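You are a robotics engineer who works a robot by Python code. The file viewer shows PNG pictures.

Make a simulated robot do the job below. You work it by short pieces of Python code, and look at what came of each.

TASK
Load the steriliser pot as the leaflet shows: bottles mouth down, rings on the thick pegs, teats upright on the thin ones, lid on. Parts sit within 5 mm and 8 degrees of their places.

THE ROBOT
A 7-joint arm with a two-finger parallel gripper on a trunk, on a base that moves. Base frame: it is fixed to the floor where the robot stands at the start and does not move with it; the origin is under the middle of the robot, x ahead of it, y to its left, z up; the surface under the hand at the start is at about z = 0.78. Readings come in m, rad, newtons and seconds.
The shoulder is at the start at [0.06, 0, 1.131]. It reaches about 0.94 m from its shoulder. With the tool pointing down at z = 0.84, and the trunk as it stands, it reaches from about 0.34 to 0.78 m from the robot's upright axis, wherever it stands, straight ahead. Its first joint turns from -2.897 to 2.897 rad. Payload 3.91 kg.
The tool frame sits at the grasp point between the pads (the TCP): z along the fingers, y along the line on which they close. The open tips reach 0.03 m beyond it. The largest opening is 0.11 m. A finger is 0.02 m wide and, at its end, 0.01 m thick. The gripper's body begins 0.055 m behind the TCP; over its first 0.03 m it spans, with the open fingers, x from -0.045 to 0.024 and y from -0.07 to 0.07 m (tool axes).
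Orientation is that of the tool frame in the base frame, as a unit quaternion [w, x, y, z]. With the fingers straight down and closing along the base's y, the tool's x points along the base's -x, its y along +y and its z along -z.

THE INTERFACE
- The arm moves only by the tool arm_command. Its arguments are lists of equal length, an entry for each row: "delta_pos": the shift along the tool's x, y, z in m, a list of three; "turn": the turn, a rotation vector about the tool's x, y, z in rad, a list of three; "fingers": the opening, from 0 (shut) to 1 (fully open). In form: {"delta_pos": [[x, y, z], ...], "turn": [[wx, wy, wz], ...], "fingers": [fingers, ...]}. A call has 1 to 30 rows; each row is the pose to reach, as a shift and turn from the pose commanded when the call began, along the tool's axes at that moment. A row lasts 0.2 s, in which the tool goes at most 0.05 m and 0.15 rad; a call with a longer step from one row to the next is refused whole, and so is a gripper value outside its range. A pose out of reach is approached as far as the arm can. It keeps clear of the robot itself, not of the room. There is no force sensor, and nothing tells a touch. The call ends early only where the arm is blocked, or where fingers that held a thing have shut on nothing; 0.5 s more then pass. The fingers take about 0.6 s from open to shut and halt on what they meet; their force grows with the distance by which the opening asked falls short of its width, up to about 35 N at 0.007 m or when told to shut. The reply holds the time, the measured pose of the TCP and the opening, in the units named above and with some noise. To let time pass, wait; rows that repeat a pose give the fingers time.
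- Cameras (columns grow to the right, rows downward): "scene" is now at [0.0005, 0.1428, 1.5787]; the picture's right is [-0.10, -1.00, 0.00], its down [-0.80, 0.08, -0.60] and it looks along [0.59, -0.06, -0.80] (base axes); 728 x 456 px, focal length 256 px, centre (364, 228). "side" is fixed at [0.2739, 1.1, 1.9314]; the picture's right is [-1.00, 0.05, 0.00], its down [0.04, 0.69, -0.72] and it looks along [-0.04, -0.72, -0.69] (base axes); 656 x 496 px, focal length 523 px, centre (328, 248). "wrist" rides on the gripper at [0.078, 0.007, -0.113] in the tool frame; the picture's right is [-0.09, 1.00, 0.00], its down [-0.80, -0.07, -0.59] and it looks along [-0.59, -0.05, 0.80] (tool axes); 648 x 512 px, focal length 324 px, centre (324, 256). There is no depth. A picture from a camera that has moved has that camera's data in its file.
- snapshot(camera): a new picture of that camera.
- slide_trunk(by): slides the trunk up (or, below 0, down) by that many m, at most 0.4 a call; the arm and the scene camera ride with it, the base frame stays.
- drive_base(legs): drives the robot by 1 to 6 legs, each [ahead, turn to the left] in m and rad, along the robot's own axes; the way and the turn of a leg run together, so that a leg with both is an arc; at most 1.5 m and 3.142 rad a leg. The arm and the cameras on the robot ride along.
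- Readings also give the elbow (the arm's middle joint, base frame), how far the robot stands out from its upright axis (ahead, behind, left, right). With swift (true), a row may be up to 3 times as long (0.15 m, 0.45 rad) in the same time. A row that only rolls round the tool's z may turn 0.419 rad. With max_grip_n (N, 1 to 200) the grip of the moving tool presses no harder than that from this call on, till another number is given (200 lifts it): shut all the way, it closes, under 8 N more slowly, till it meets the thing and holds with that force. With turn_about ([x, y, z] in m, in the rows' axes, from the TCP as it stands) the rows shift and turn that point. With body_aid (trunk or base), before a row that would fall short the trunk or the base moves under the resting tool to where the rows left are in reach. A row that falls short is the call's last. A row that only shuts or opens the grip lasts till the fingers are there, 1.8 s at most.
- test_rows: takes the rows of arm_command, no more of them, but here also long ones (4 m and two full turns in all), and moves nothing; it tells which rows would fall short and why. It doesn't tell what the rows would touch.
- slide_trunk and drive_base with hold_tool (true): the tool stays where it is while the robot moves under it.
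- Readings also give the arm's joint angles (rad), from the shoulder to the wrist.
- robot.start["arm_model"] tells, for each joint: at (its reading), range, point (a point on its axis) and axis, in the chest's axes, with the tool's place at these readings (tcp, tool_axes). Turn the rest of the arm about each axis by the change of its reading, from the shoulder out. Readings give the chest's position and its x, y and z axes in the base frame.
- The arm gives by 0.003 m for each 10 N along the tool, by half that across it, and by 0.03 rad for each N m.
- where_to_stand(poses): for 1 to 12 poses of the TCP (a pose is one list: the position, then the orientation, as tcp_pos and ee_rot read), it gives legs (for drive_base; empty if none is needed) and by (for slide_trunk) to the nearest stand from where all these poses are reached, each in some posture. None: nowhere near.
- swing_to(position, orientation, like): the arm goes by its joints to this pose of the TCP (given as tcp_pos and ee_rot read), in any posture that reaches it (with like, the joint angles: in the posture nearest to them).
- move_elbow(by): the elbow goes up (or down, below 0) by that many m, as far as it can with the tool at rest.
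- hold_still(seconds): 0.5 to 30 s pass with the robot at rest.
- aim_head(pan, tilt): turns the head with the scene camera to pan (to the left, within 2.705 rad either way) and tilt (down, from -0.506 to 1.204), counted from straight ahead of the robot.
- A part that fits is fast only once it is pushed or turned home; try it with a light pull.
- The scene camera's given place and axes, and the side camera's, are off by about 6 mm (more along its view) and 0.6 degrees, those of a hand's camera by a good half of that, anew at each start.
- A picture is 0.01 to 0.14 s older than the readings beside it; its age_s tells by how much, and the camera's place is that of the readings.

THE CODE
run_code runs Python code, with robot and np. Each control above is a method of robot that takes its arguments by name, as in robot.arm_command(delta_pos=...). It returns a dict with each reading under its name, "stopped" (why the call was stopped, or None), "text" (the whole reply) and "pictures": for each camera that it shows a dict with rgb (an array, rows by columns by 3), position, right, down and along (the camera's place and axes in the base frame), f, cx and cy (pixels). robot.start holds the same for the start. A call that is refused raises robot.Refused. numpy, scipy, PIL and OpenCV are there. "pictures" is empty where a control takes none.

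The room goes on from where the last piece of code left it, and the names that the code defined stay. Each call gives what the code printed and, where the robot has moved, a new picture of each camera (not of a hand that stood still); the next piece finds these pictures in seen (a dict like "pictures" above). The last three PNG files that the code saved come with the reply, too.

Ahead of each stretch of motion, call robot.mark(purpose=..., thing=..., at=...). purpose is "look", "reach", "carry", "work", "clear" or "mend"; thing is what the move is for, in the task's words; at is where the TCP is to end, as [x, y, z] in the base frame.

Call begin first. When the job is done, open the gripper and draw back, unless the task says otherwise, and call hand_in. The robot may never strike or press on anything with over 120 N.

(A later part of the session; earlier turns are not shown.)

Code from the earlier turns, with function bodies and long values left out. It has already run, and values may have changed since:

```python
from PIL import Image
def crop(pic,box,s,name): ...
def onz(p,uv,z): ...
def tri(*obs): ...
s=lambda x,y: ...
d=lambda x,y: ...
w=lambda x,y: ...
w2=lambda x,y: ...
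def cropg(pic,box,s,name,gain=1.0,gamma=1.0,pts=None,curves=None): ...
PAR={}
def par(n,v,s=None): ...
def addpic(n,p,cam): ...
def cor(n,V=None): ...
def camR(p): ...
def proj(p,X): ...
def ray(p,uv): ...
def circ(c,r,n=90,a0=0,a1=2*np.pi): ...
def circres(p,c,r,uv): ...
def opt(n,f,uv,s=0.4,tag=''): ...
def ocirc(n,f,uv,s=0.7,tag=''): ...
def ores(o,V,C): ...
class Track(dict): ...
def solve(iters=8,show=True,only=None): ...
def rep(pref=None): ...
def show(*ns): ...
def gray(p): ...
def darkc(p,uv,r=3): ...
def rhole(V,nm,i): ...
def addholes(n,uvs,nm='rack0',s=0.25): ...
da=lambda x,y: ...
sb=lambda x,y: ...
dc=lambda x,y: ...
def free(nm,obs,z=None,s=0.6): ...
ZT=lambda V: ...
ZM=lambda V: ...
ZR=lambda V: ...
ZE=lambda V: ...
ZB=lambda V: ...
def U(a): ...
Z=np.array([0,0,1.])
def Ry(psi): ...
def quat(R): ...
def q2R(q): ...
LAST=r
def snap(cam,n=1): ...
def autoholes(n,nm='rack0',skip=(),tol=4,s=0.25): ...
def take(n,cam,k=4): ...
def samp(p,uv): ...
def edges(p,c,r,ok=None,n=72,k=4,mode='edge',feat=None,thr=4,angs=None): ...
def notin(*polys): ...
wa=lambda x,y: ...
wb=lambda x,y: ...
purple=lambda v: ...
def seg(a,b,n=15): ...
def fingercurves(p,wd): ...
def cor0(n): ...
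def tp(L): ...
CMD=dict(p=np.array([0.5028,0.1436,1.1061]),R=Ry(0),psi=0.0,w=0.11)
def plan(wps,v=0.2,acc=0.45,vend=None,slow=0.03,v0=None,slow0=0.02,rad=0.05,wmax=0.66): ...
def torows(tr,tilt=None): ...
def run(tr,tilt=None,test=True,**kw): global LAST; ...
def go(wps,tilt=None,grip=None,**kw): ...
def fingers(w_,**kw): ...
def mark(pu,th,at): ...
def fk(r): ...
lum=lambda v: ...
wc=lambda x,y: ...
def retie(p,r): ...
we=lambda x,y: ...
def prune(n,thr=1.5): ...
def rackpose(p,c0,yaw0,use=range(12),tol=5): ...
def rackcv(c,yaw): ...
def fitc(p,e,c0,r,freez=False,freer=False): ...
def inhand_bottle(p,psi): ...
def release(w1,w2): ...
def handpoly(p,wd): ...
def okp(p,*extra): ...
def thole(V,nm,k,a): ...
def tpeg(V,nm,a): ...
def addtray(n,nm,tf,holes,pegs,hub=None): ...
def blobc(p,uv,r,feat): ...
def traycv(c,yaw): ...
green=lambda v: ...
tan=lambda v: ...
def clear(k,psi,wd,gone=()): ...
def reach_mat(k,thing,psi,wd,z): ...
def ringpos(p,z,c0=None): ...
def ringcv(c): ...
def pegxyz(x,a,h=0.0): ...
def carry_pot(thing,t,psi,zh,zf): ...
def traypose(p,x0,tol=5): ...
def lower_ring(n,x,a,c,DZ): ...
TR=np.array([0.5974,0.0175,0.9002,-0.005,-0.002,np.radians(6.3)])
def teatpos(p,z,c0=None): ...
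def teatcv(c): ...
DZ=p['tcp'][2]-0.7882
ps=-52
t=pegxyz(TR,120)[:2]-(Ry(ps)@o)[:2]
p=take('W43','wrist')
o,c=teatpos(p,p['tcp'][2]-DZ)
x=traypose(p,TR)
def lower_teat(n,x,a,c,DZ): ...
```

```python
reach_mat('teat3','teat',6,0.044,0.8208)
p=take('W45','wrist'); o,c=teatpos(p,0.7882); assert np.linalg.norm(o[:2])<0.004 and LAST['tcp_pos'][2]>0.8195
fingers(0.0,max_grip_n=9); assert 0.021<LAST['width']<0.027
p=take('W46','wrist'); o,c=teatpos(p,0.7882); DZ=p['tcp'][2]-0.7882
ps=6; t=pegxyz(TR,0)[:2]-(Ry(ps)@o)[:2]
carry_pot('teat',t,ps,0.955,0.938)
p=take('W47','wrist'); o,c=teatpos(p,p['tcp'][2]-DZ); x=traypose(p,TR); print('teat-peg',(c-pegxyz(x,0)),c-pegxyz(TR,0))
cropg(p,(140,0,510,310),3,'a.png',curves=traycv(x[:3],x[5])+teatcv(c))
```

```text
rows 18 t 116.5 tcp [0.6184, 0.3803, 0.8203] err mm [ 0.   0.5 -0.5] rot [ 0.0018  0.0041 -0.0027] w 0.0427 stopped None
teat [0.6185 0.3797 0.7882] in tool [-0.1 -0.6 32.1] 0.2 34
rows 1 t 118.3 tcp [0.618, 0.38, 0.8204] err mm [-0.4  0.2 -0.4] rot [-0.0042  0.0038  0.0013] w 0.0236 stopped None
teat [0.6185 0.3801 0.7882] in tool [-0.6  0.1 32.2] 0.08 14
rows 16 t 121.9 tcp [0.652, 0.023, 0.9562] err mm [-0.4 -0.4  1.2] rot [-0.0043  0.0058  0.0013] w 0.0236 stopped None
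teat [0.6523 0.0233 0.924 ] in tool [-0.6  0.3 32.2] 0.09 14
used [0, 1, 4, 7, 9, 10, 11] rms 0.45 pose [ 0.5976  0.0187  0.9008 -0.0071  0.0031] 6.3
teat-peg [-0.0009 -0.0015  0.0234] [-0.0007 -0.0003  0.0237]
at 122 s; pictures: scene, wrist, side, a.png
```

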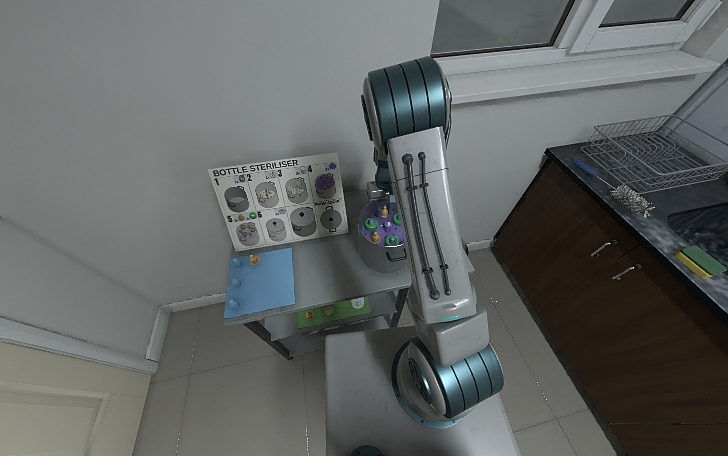

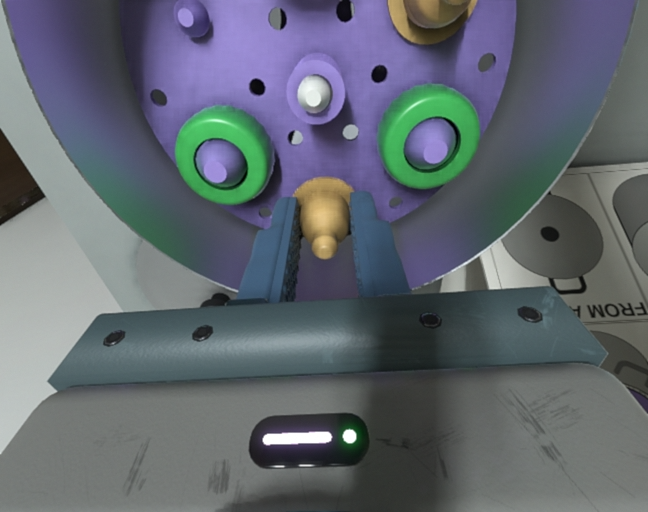

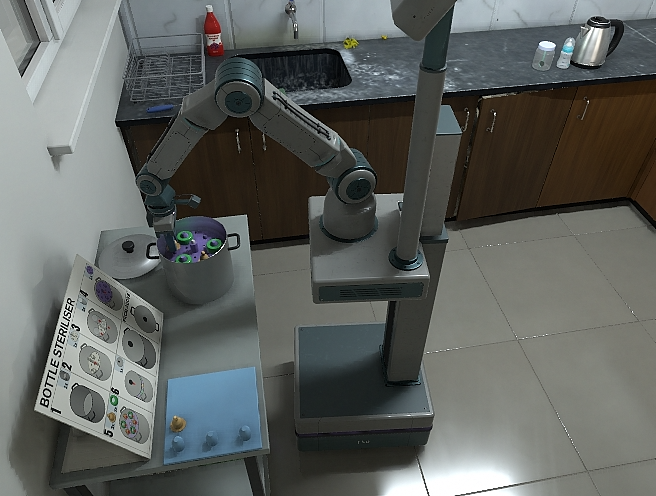

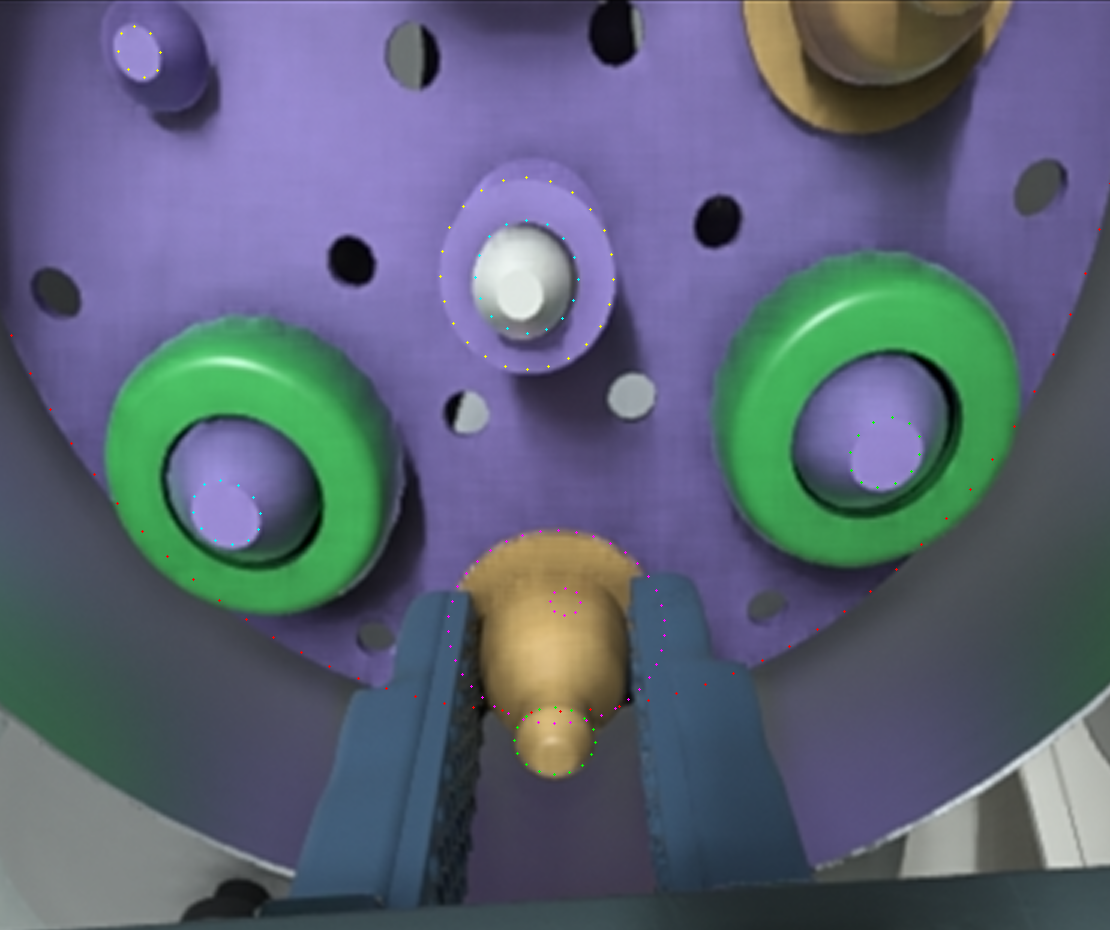

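```python
lower_teat('W48',0.2*TR+0.8*x,0,c,DZ)
```

```text
rows 4 t 123.1 tcp [0.6538, 0.0246, 0.9363] err mm [ 0.5 -0.1  0.8] rot [-0.0043  0.0058  0.0013] w 0.0236 stopped None
teat [0.6543 0.0248 0.9041] in tool [-0.7  0.2 32.2] 0.1 14
teat-peg [0.0011 0.0002 0.0001]
rows 1 t 123.4 tcp [0.6538, 0.0245, 0.9352] err mm [ 0.5 -0.2 -0.3] rot [-0.0043  0.0058  0.0013] w 0.0328 stopped None
used [1, 4, 6, 7, 10, 11] rms 1.15 pose [ 0.5976  0.0183  0.8996 -0.0082  0.0066] 6.3
teat [0.6539 0.0255 0.904 ] in tool [-0.4  1.  31.2] 0.1 18
teat-peg [0.0007 0.0009 0.    ] [0.0006 0.001  0.0013]
at 123 s; pictures: scene, wrist, side, a.png
```

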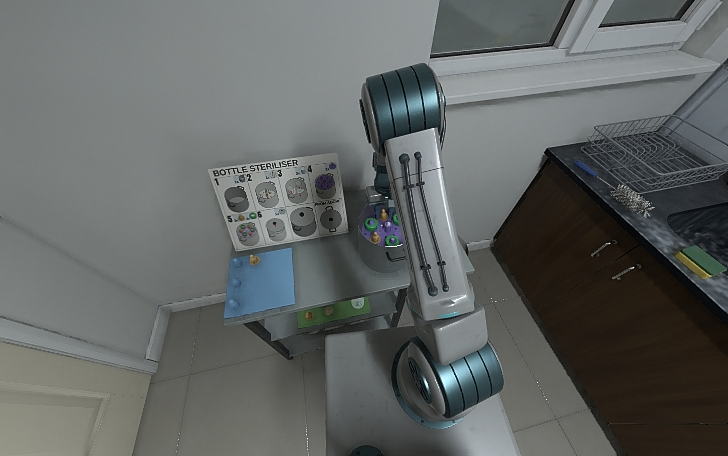

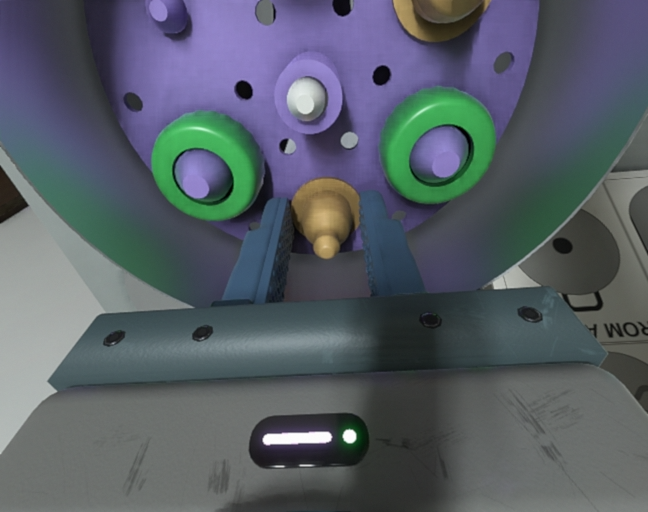

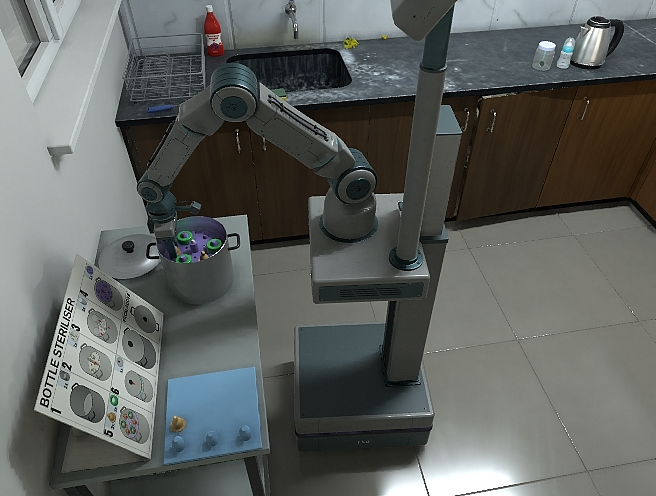

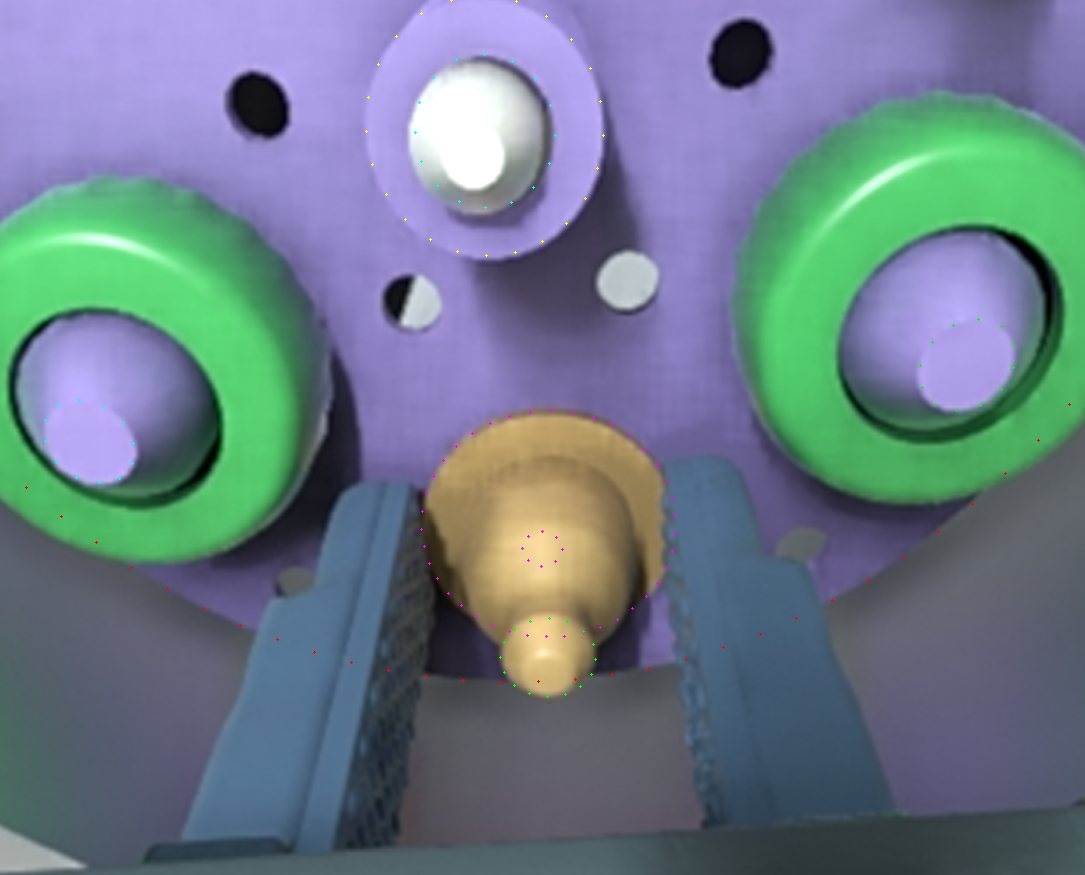

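```python
reach_mat('teat2','teat',48,0.044,0.8212)
p=take('W49','wrist'); o,c=teatpos(p,0.7882); assert np.linalg.norm(o[:2])<0.004 and LAST['tcp_pos'][2]>0.8195
take('S49','scene')
fingers(0.0,max_grip_n=9); assert 0.021<LAST['width']<0.027
p=take('W50','wrist'); o,c=teatpos(p,0.7882); DZ=p['tcp'][2]-0.7882
TR=np.array([0.5975,0.018,0.9002,-0.006,0.002,np.radians(6.3)])
ps=55; t=pegxyz(TR,240)[:2]-(Ry(ps)@o)[:2]
carry_pot('teat',t,ps,0.955,0.938)
p=take('W51','wrist'); o,c=teatpos(p,p['tcp'][2]-DZ); x=traypose(p,TR); print('teat-peg',(c-pegxyz(x,240)),c-pegxyz(TR,240))
cropg(p,(140,60,510,310),3,'a.png',curves=traycv(x[:3],x[5])+teatcv(c))
```

```text
rows 19 t 127.7 tcp [0.595, 0.4876, 0.8212] err mm [-1.4 -0.   0. ] rot [ 0.001   0.0026 -0.0035] w 0.0418 stopped None
teat [0.5954 0.4877 0.7882] in tool [-0.4 -0.4 33. ] 0.2 34
rows 1 t 129.5 tcp [0.5951, 0.4872, 0.8212] err mm [-1.3 -0.4  0. ] rot [0.0002 0.0045 0.0028] w 0.0234 stopped None
teat [0.5948 0.4876 0.7882] in tool [-0.1  0.4 33. ] 0.06 16
rows 20 t 134.0 tcp [0.5751, -0.0341, 0.9554] err mm [-0.1 -0.5  0.4] rot [ 0.     0.    -0.004] w 0.0234 stopped None
teat [ 0.5748 -0.0337  0.9224] in tool [-0.2  0.4 33. ] 0.09 16
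used [] rms 0.0 pose [ 0.5975  0.018   0.9002 -0.006   0.002 ] 6.3
teat-peg [-0.0002 -0.0005  0.0218] [-0.0002 -0.0005  0.0218]
at 134 s; pictures: scene, wrist, side, a.png
```

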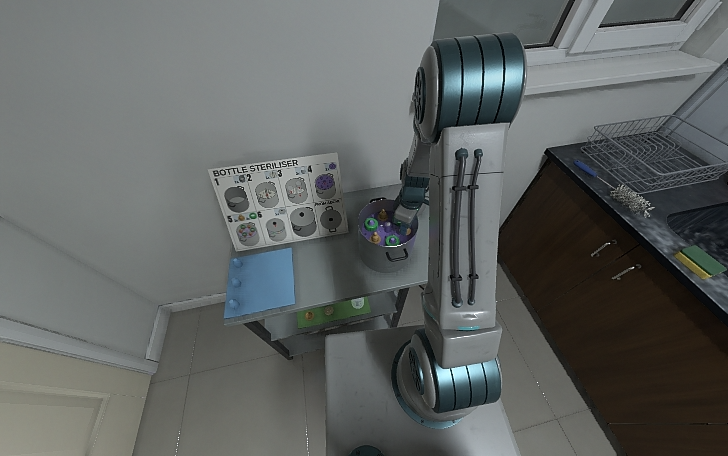

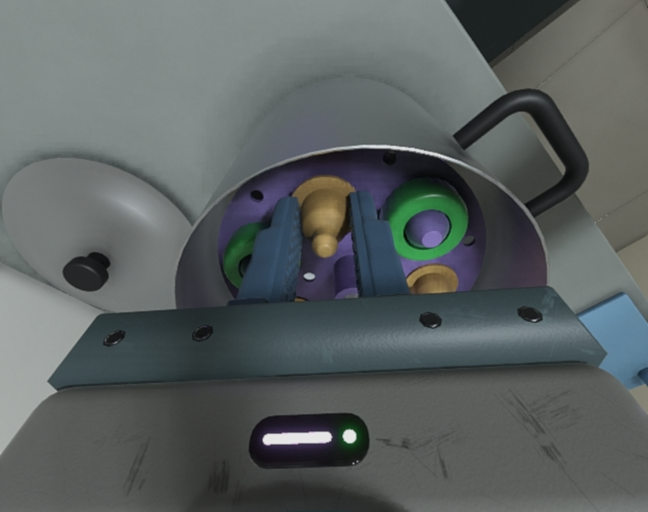

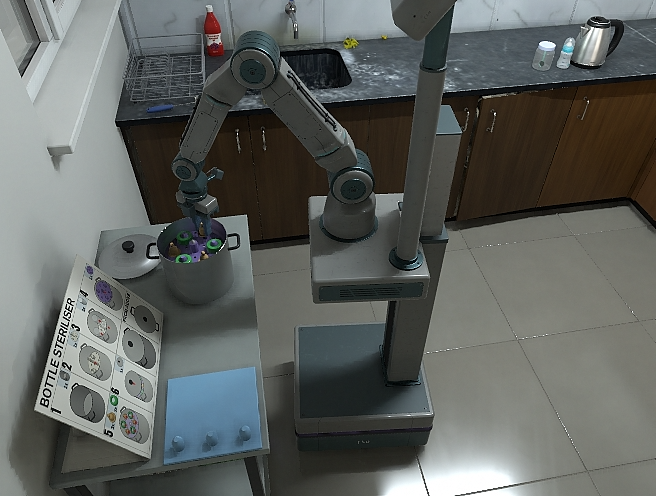

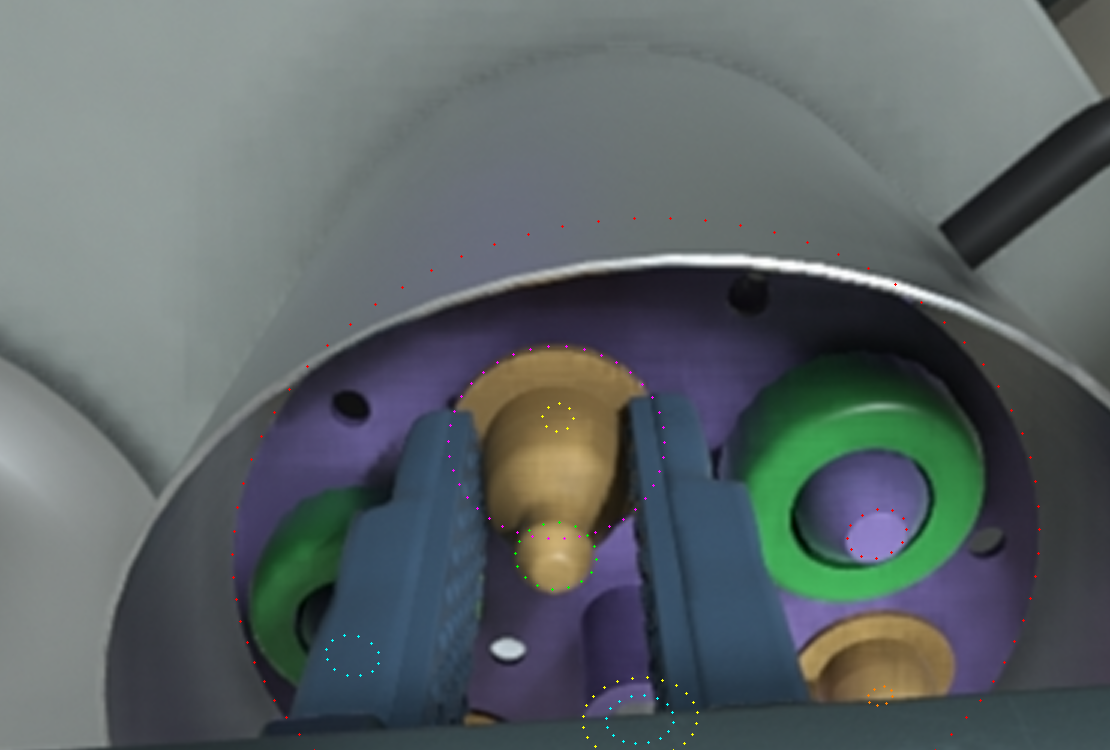

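```python
lower_teat('W52',TR,240,c,DZ)
show('knob','lidR')
def lidcv(k): return [circ(k,0.0155,30),circ(k-Z*0.01,0.0155,30),circ(np.r_[k[:2],0.789],0.0995,90),circ(k-Z*0.03,0.008,20)]
cropg(cor('W51'),(0,145,200,325),5,'b.png',1.3,0.8,curves=lidcv(PAR['knob']))
a=cropg(cor('W20'),(0,185,100,285),7,None,1.5,0.7,curves=lidcv(PAR['knob'])); b_=cropg(cor('W25'),(70,210,170,310),7,None,1.5,0.7,curves=lidcv(PAR['knob']))
Image.fromarray(np.hstack([a,b_])).save('c.png')
```

```text
rows 4 t 135.1 tcp [0.5744, -0.0334, 0.9367] err mm [-1.  -0.3 -0.1] rot [-0.0018 -0.0009 -0.004 ] w 0.0234 stopped None
teat [ 0.5746 -0.0328  0.9037] in tool [-0.7  0.2 33. ] 0.09 15
teat-peg [-0.0004  0.0004 -0.0004]
rows 1 t 135.7 tcp [0.5745, -0.0333, 0.9368] err mm [-0.9 -0.2 -0. ] rot [ 0.     0.    -0.004] w 0.0334 stopped None
used [] rms 0.0 pose [ 0.5975  0.018   0.9002 -0.006   0.002 ] 6.3
teat [ 0.5742 -0.0331  0.9041] in tool [-0.   0.4 32.7] 0.15 19
teat-peg [-0.0008  0.0001  0.    ] [-0.0008  0.0001  0.    ]
knob [ 0.8262 -0.0888  0.8336] +- [0.002  0.0021 0.003 ]
lidR [0.1007 0.0112] +- [0.0007 0.0031]
at 136 s; pictures: scene, wrist, side, a.png, b.png, c.png
```

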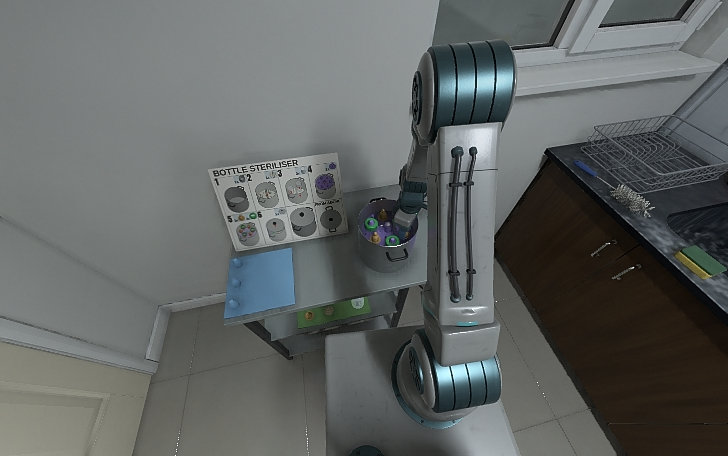

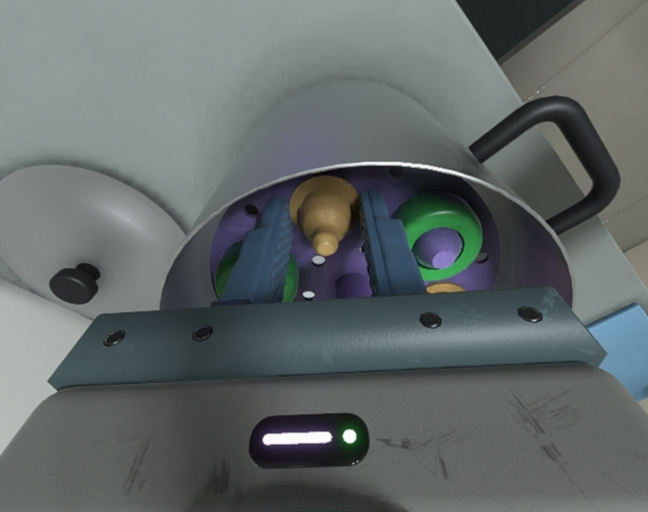

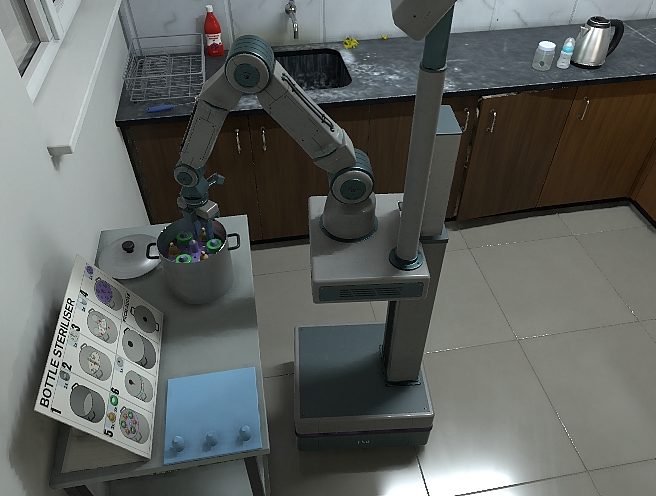

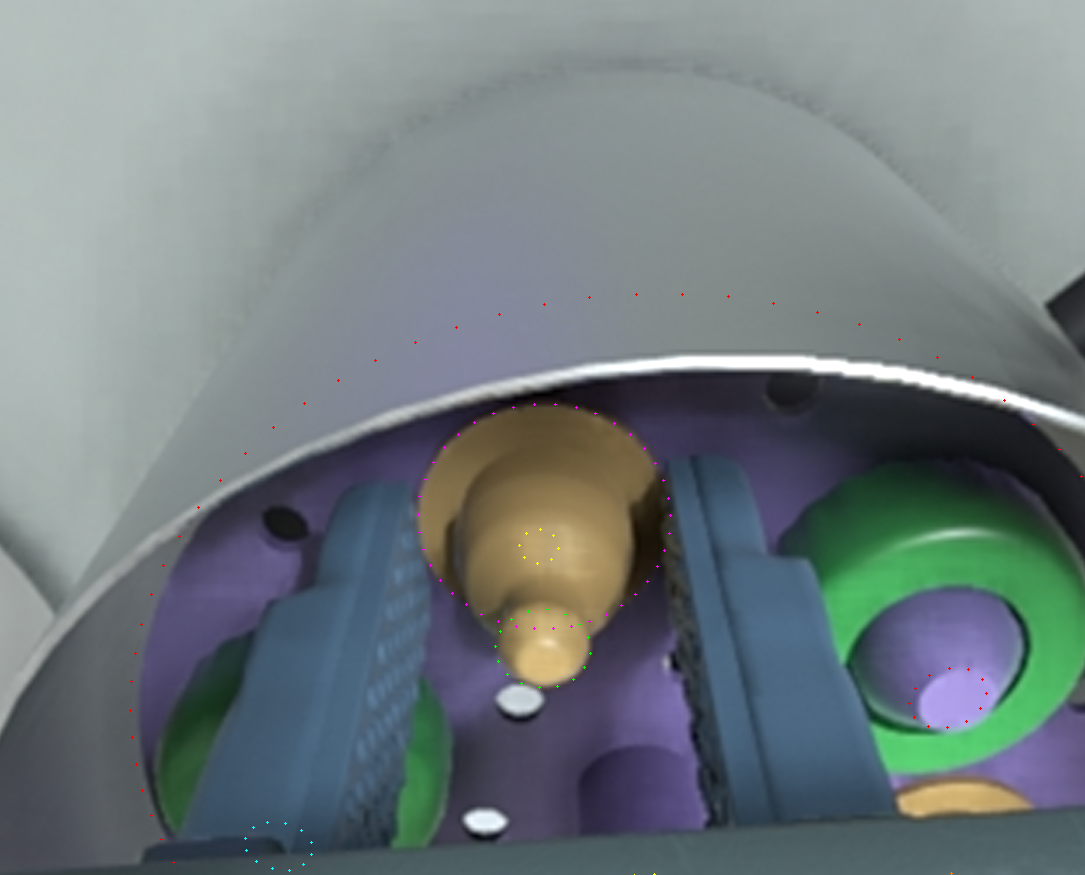

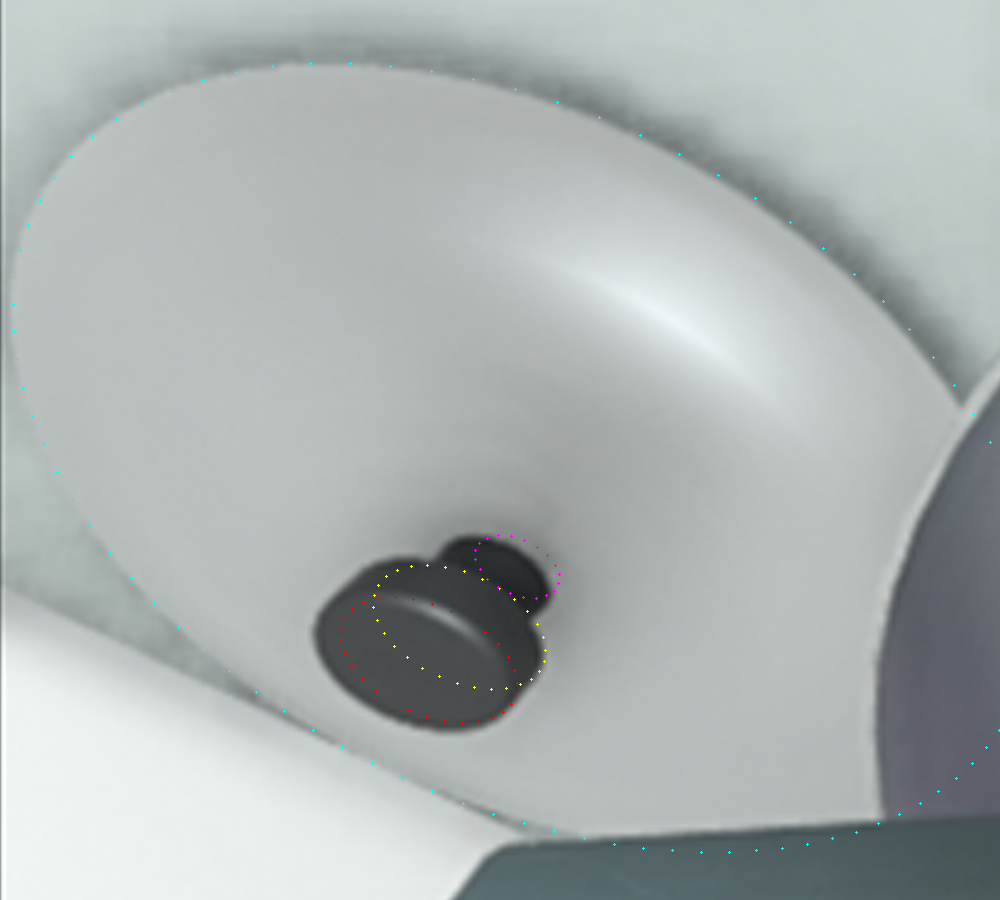

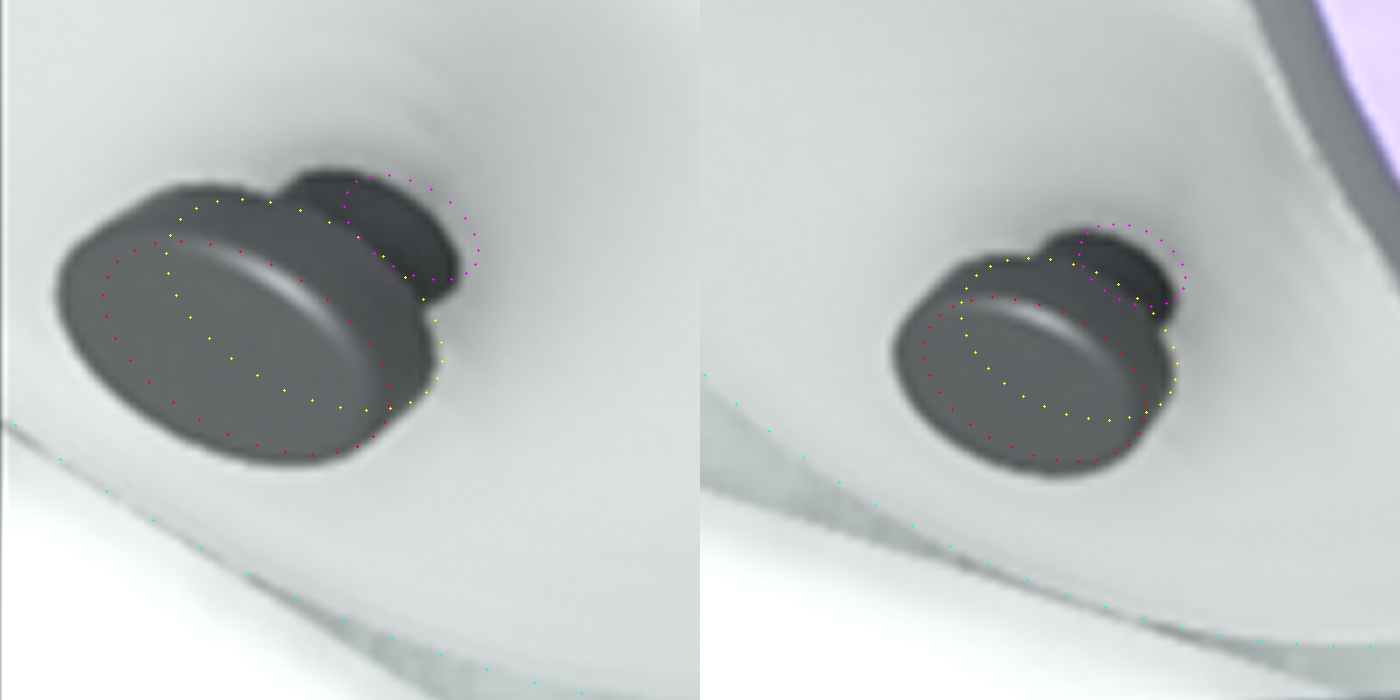

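```python
cropg(cor('S8'),(395,70,475,130),8,'a.png'); cropg(cor('D0'),(30,110,110,170),8,'b.png')
print('sill front corner',tri((cor('S8'),(416,97)),(cor('D0'),(72,146))),tri((cor('S8'),(413,92)),(cor('D0'),(48,147))))
print('leaflet TR',tri((cor('S8'),(338,153)),(cor('D0'),(77.5,253.5))))
k=np.array([0.8275,-0.0905]); p0=CMD['p']
tr=plan([(np.r_[p0[:2],1.03],CMD['psi'],CMD['w'],(0.04,0.05)),(np.r_[k,1.01],15,0.06,(0.08,0.08)),(np.r_[k,0.88],15,0.06)],v=0.2,v0=0.1,slow0=0.03)
print(len(tr),robot.test_rows(**torows(tr)[0])['text'])
```

```text
sill front corner (array([ 0.8784, -0.0931,  1.1917]), [array([-0.7,  1.7]), array([-0.9, -1.8])]) (array([ 0.9441, -0.102 ,  1.1806]), [array([-0.1,  0.2]), array([-0.1, -0.2])])
leaflet TR (array([0.8383, 0.1604, 1.0418]), [array([ 0. , -0.1]), array([0.1, 0.1])])
14 every row is in reach
at 136 s; pictures: scene, wrist, side, a.png, b.png
```

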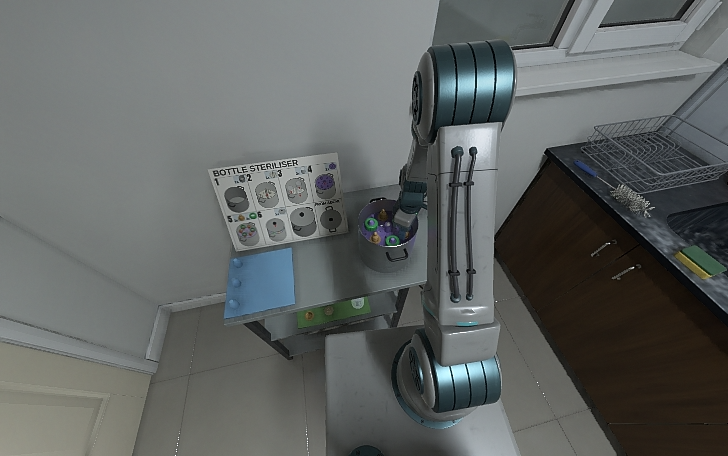

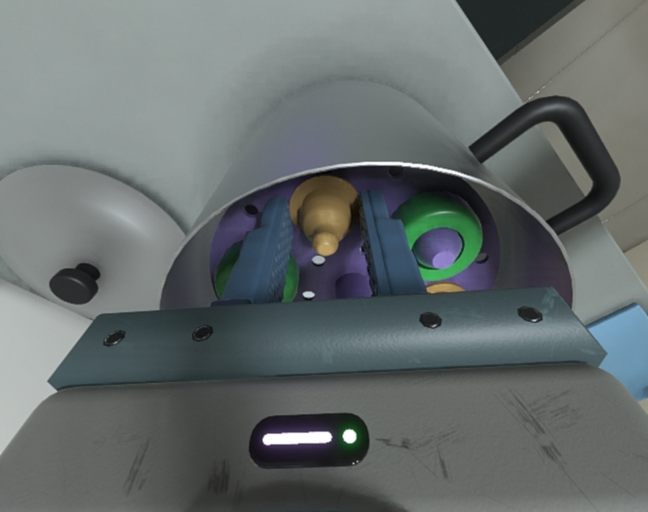

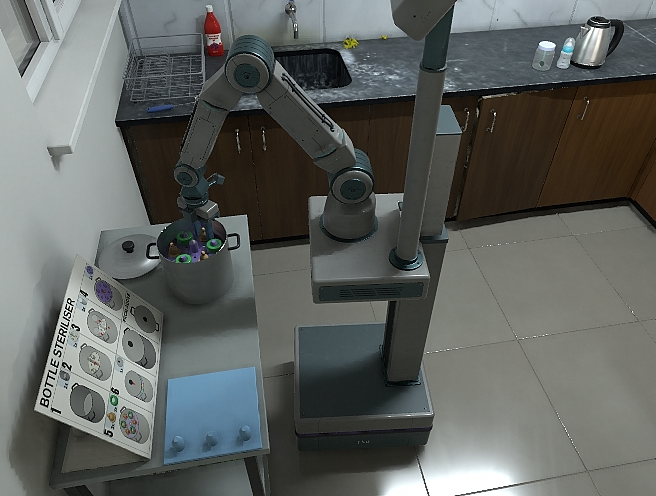

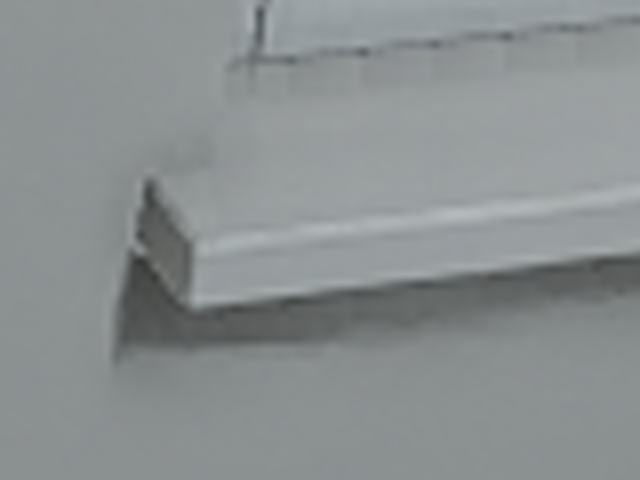

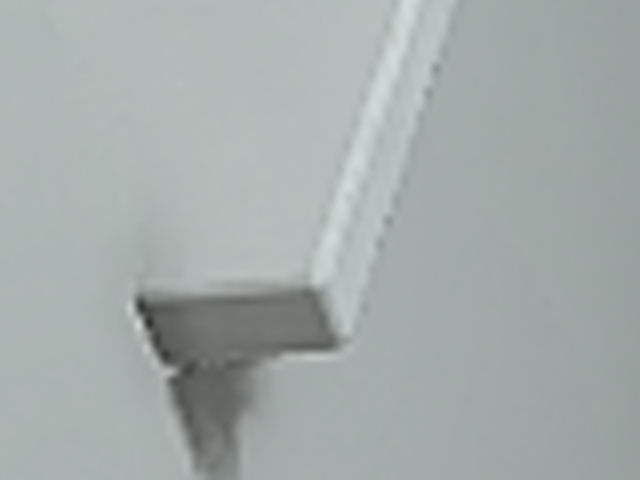

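```python
print(tri((cor('S8'),(419.2,100.6)),(cor('D0'),(69.6,145.9))),tri((cor('S8'),(418.7,108.5)),(cor('D0'),(73.5,153))))
mark('reach','lid',np.r_[k,0.843])
go([(np.r_[p0[:2],1.03],CMD['psi'],CMD['w'],(0.04,0.05)),([0.775,-0.095,1.01],None,None,(0.08,0.07)),(np.r_[k,0.878],15,0.06)],v=0.2,v0=0.1,slow0=0.03,vend=0.1,slow=0.03)
p=take('W53','wrist'); take('S53','scene',8); take('D53','side',8)
cropg(p,(130,0,520,310),3,'a.png',1.2,0.8,curves=[circ(np.r_[k,0.835],0.017,30),circ(np.r_[k,0.824],0.017,30),circ(np.r_[k,0.789],0.0995,90),circ(np.r_[k,0.807],0.009,20)])
cv=[]
for a in (0,120,240): cv+=[circ(pegxyz(TR,a,0.035),0.0057,12)]
for a in (60,180,300): cv+=[circ(pegxyz(TR,a,0.019),0.022,30)]
cv+=[circ(PAR['pot'],PAR['potr'][0],90)]
a=cropg(cor('S53'),(350,190,430,270),8,None,1.3,0.8,curves=cv); b_=cropg(cor('D53'),(152,205,232,285),8,None,1.3,0.8,curves=cv)
Image.fromarray(np.hstack([a,b_])).save('b.png')
```

```text
(array([ 0.893 , -0.1111,  1.1767]), [array([-0.1,  0.3]), array([-0.2, -0.3])]) (array([ 0.8914, -0.1134,  1.1523]), [array([-0. ,  0.1]), array([-0.1, -0.1])])
rows 14 t 139.0 tcp [0.8276, -0.0906, 0.8788] err mm [ 0.1 -0.1  0.8] rot [-0.0003  0.002  -0.0009] w 0.0592 stopped None
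at 139 s; pictures: scene, wrist, side, a.png, b.png
```

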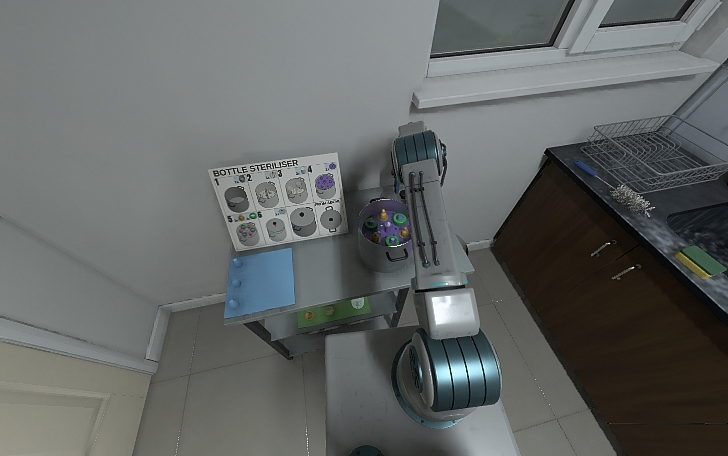

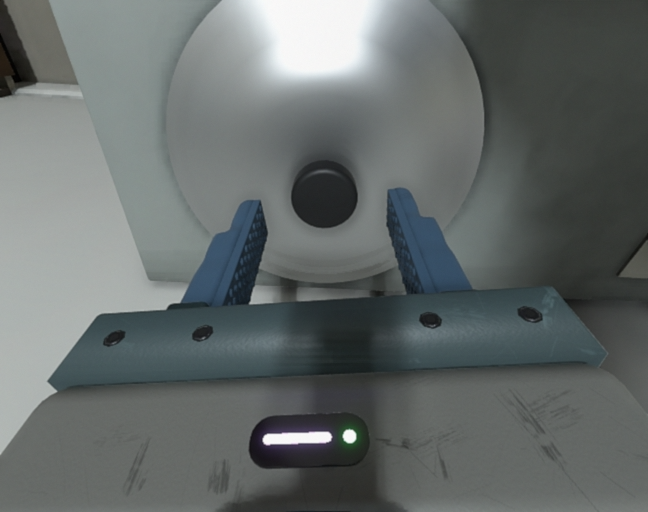

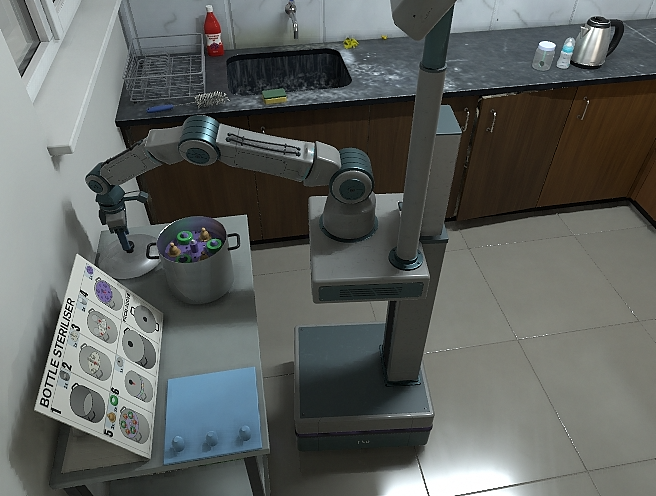

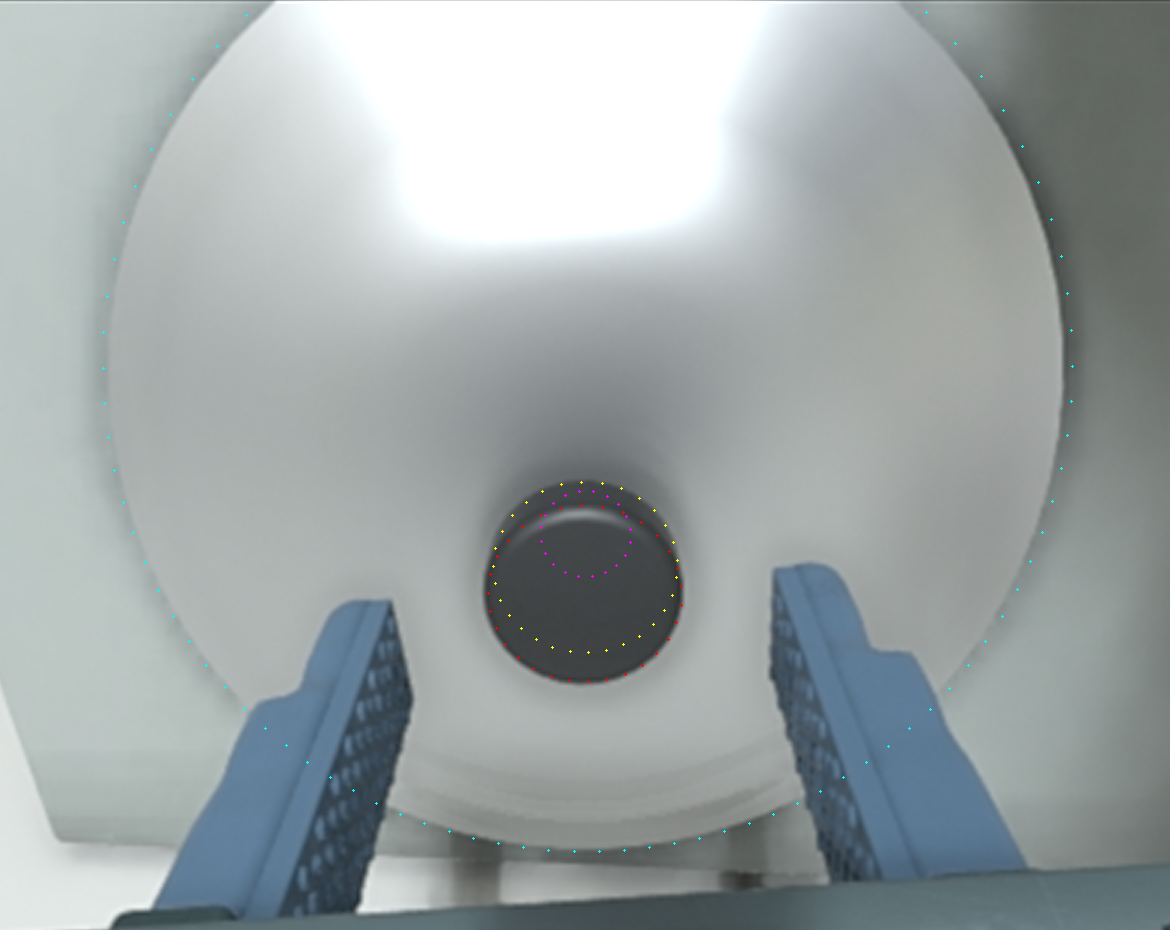

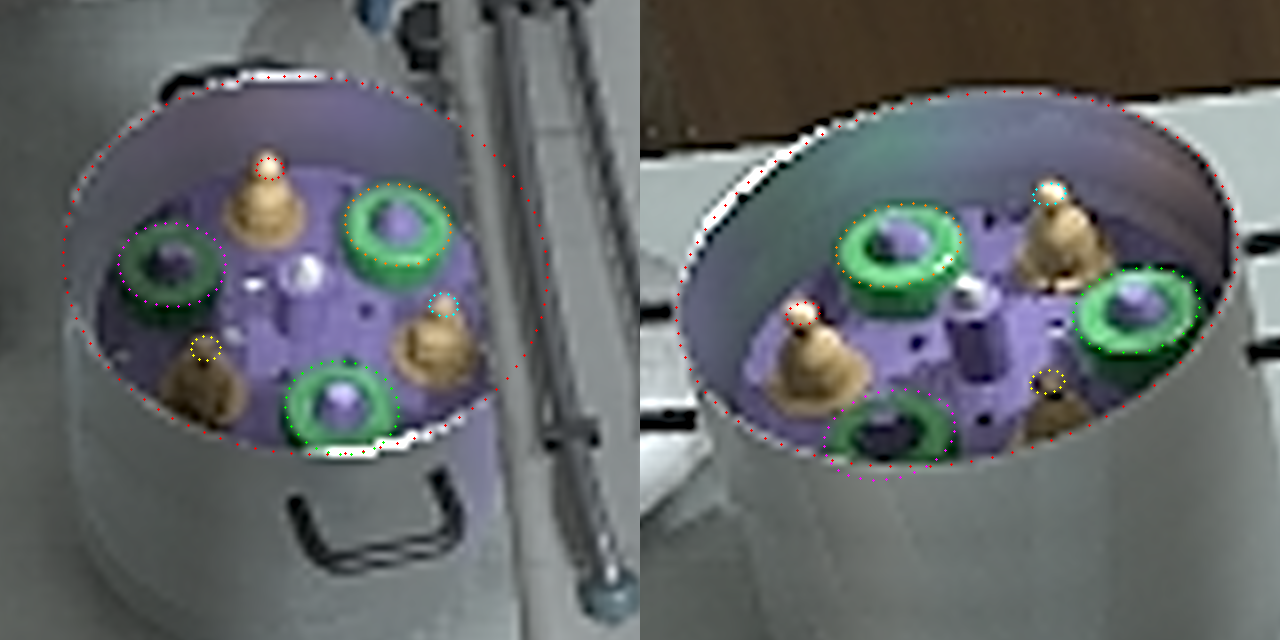

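```python
par('lid',[0.828,-0.091,0.788]); par('lidr',[0.099])
for n,okx in [('W53',lambda q:True),('W51',lambda q:q[0]<180 and q[1]<250),('W25',lambda q:q[0]<125 and q[1]<250),('W20',lambda q:q[0]<160 and q[1]<200)]:
    p=cor(n); ok=okp(p); e=edges(p,PAR['lid'],0.099,lambda q:ok(q) and okx(q),k=3,thr=2)
    ocirc(n,lambda V:(V['lid'],V['lidr'][0]),e,0.8,'lid2'); print(n,len(e))
solve(3,False); show('lid','lidr','pot','potr','c_wrist')
L=PAR['lid'].copy()
go([(np.r_[L[:2],0.8452],15,0.06)],v=0.08)
fingers(0.0,max_grip_n=35); ZG=LAST['tcp_pos'][2]
p=take('W54','wrist')
def lidpos(p,z):
    c=np.r_[p['tcp'][:2],z]
    for kk in (5,2.5):
        e=edges(p,c,PAR['lidr'][0],okp(p),k=kk,thr=2,n=120); c,r,res,n=fitc(p,e,c,PAR['lidr'][0])
    o=p['Rt'].T@(c-p['tcp']); print('lid',c,'in tool',(o*1e3).round(1),round(res,2),n); return o,c
o,c=lidpos(p,L[2]); DZ=p['tcp'][2]-L[2]
cropg(p,(130,0,520,310),3,'a.png',1.2,0.8,curves=[circ(c,PAR['lidr'][0],90),circ(np.r_[c[:2],0.835],0.017,30)])
```

```text
W53 45
W51 25
W25 15
W20 16
lid [ 0.8286 -0.0905  0.7869] +- [0.0008 0.0004 0.0011]
lidr [0.0991] +- [0.0004]
pot [0.5974 0.02   0.9486] +- [0.0003 0.0002 0.0006]
potr [0.0954 0.0946] +- [0.0001 0.001 ]
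c_wrist [ 0.0008 -0.0007  0.0021  0.0012 -0.0078 -0.0021] +- [0.0002 0.0003 0.0007 0.0011 0.0007 0.0007]
rows 3 t 140.0 tcp [0.8282, -0.0898, 0.8458] err mm [-0.4  0.7  0.6] rot [-0.0003  0.002   0.0011] w 0.0592 stopped None
rows 1 t 140.9 tcp [0.8283, -0.0899, 0.8457] err mm [-0.3  0.6  0.5] rot [ 0.0017  0.0022 -0.0009] w 0.0346 stopped None
lid [ 0.828  -0.0898  0.7869] in tool [ 0.2  0.1 58.8] 0.7 64
at 141 s; pictures: scene, wrist, side, a.png
```

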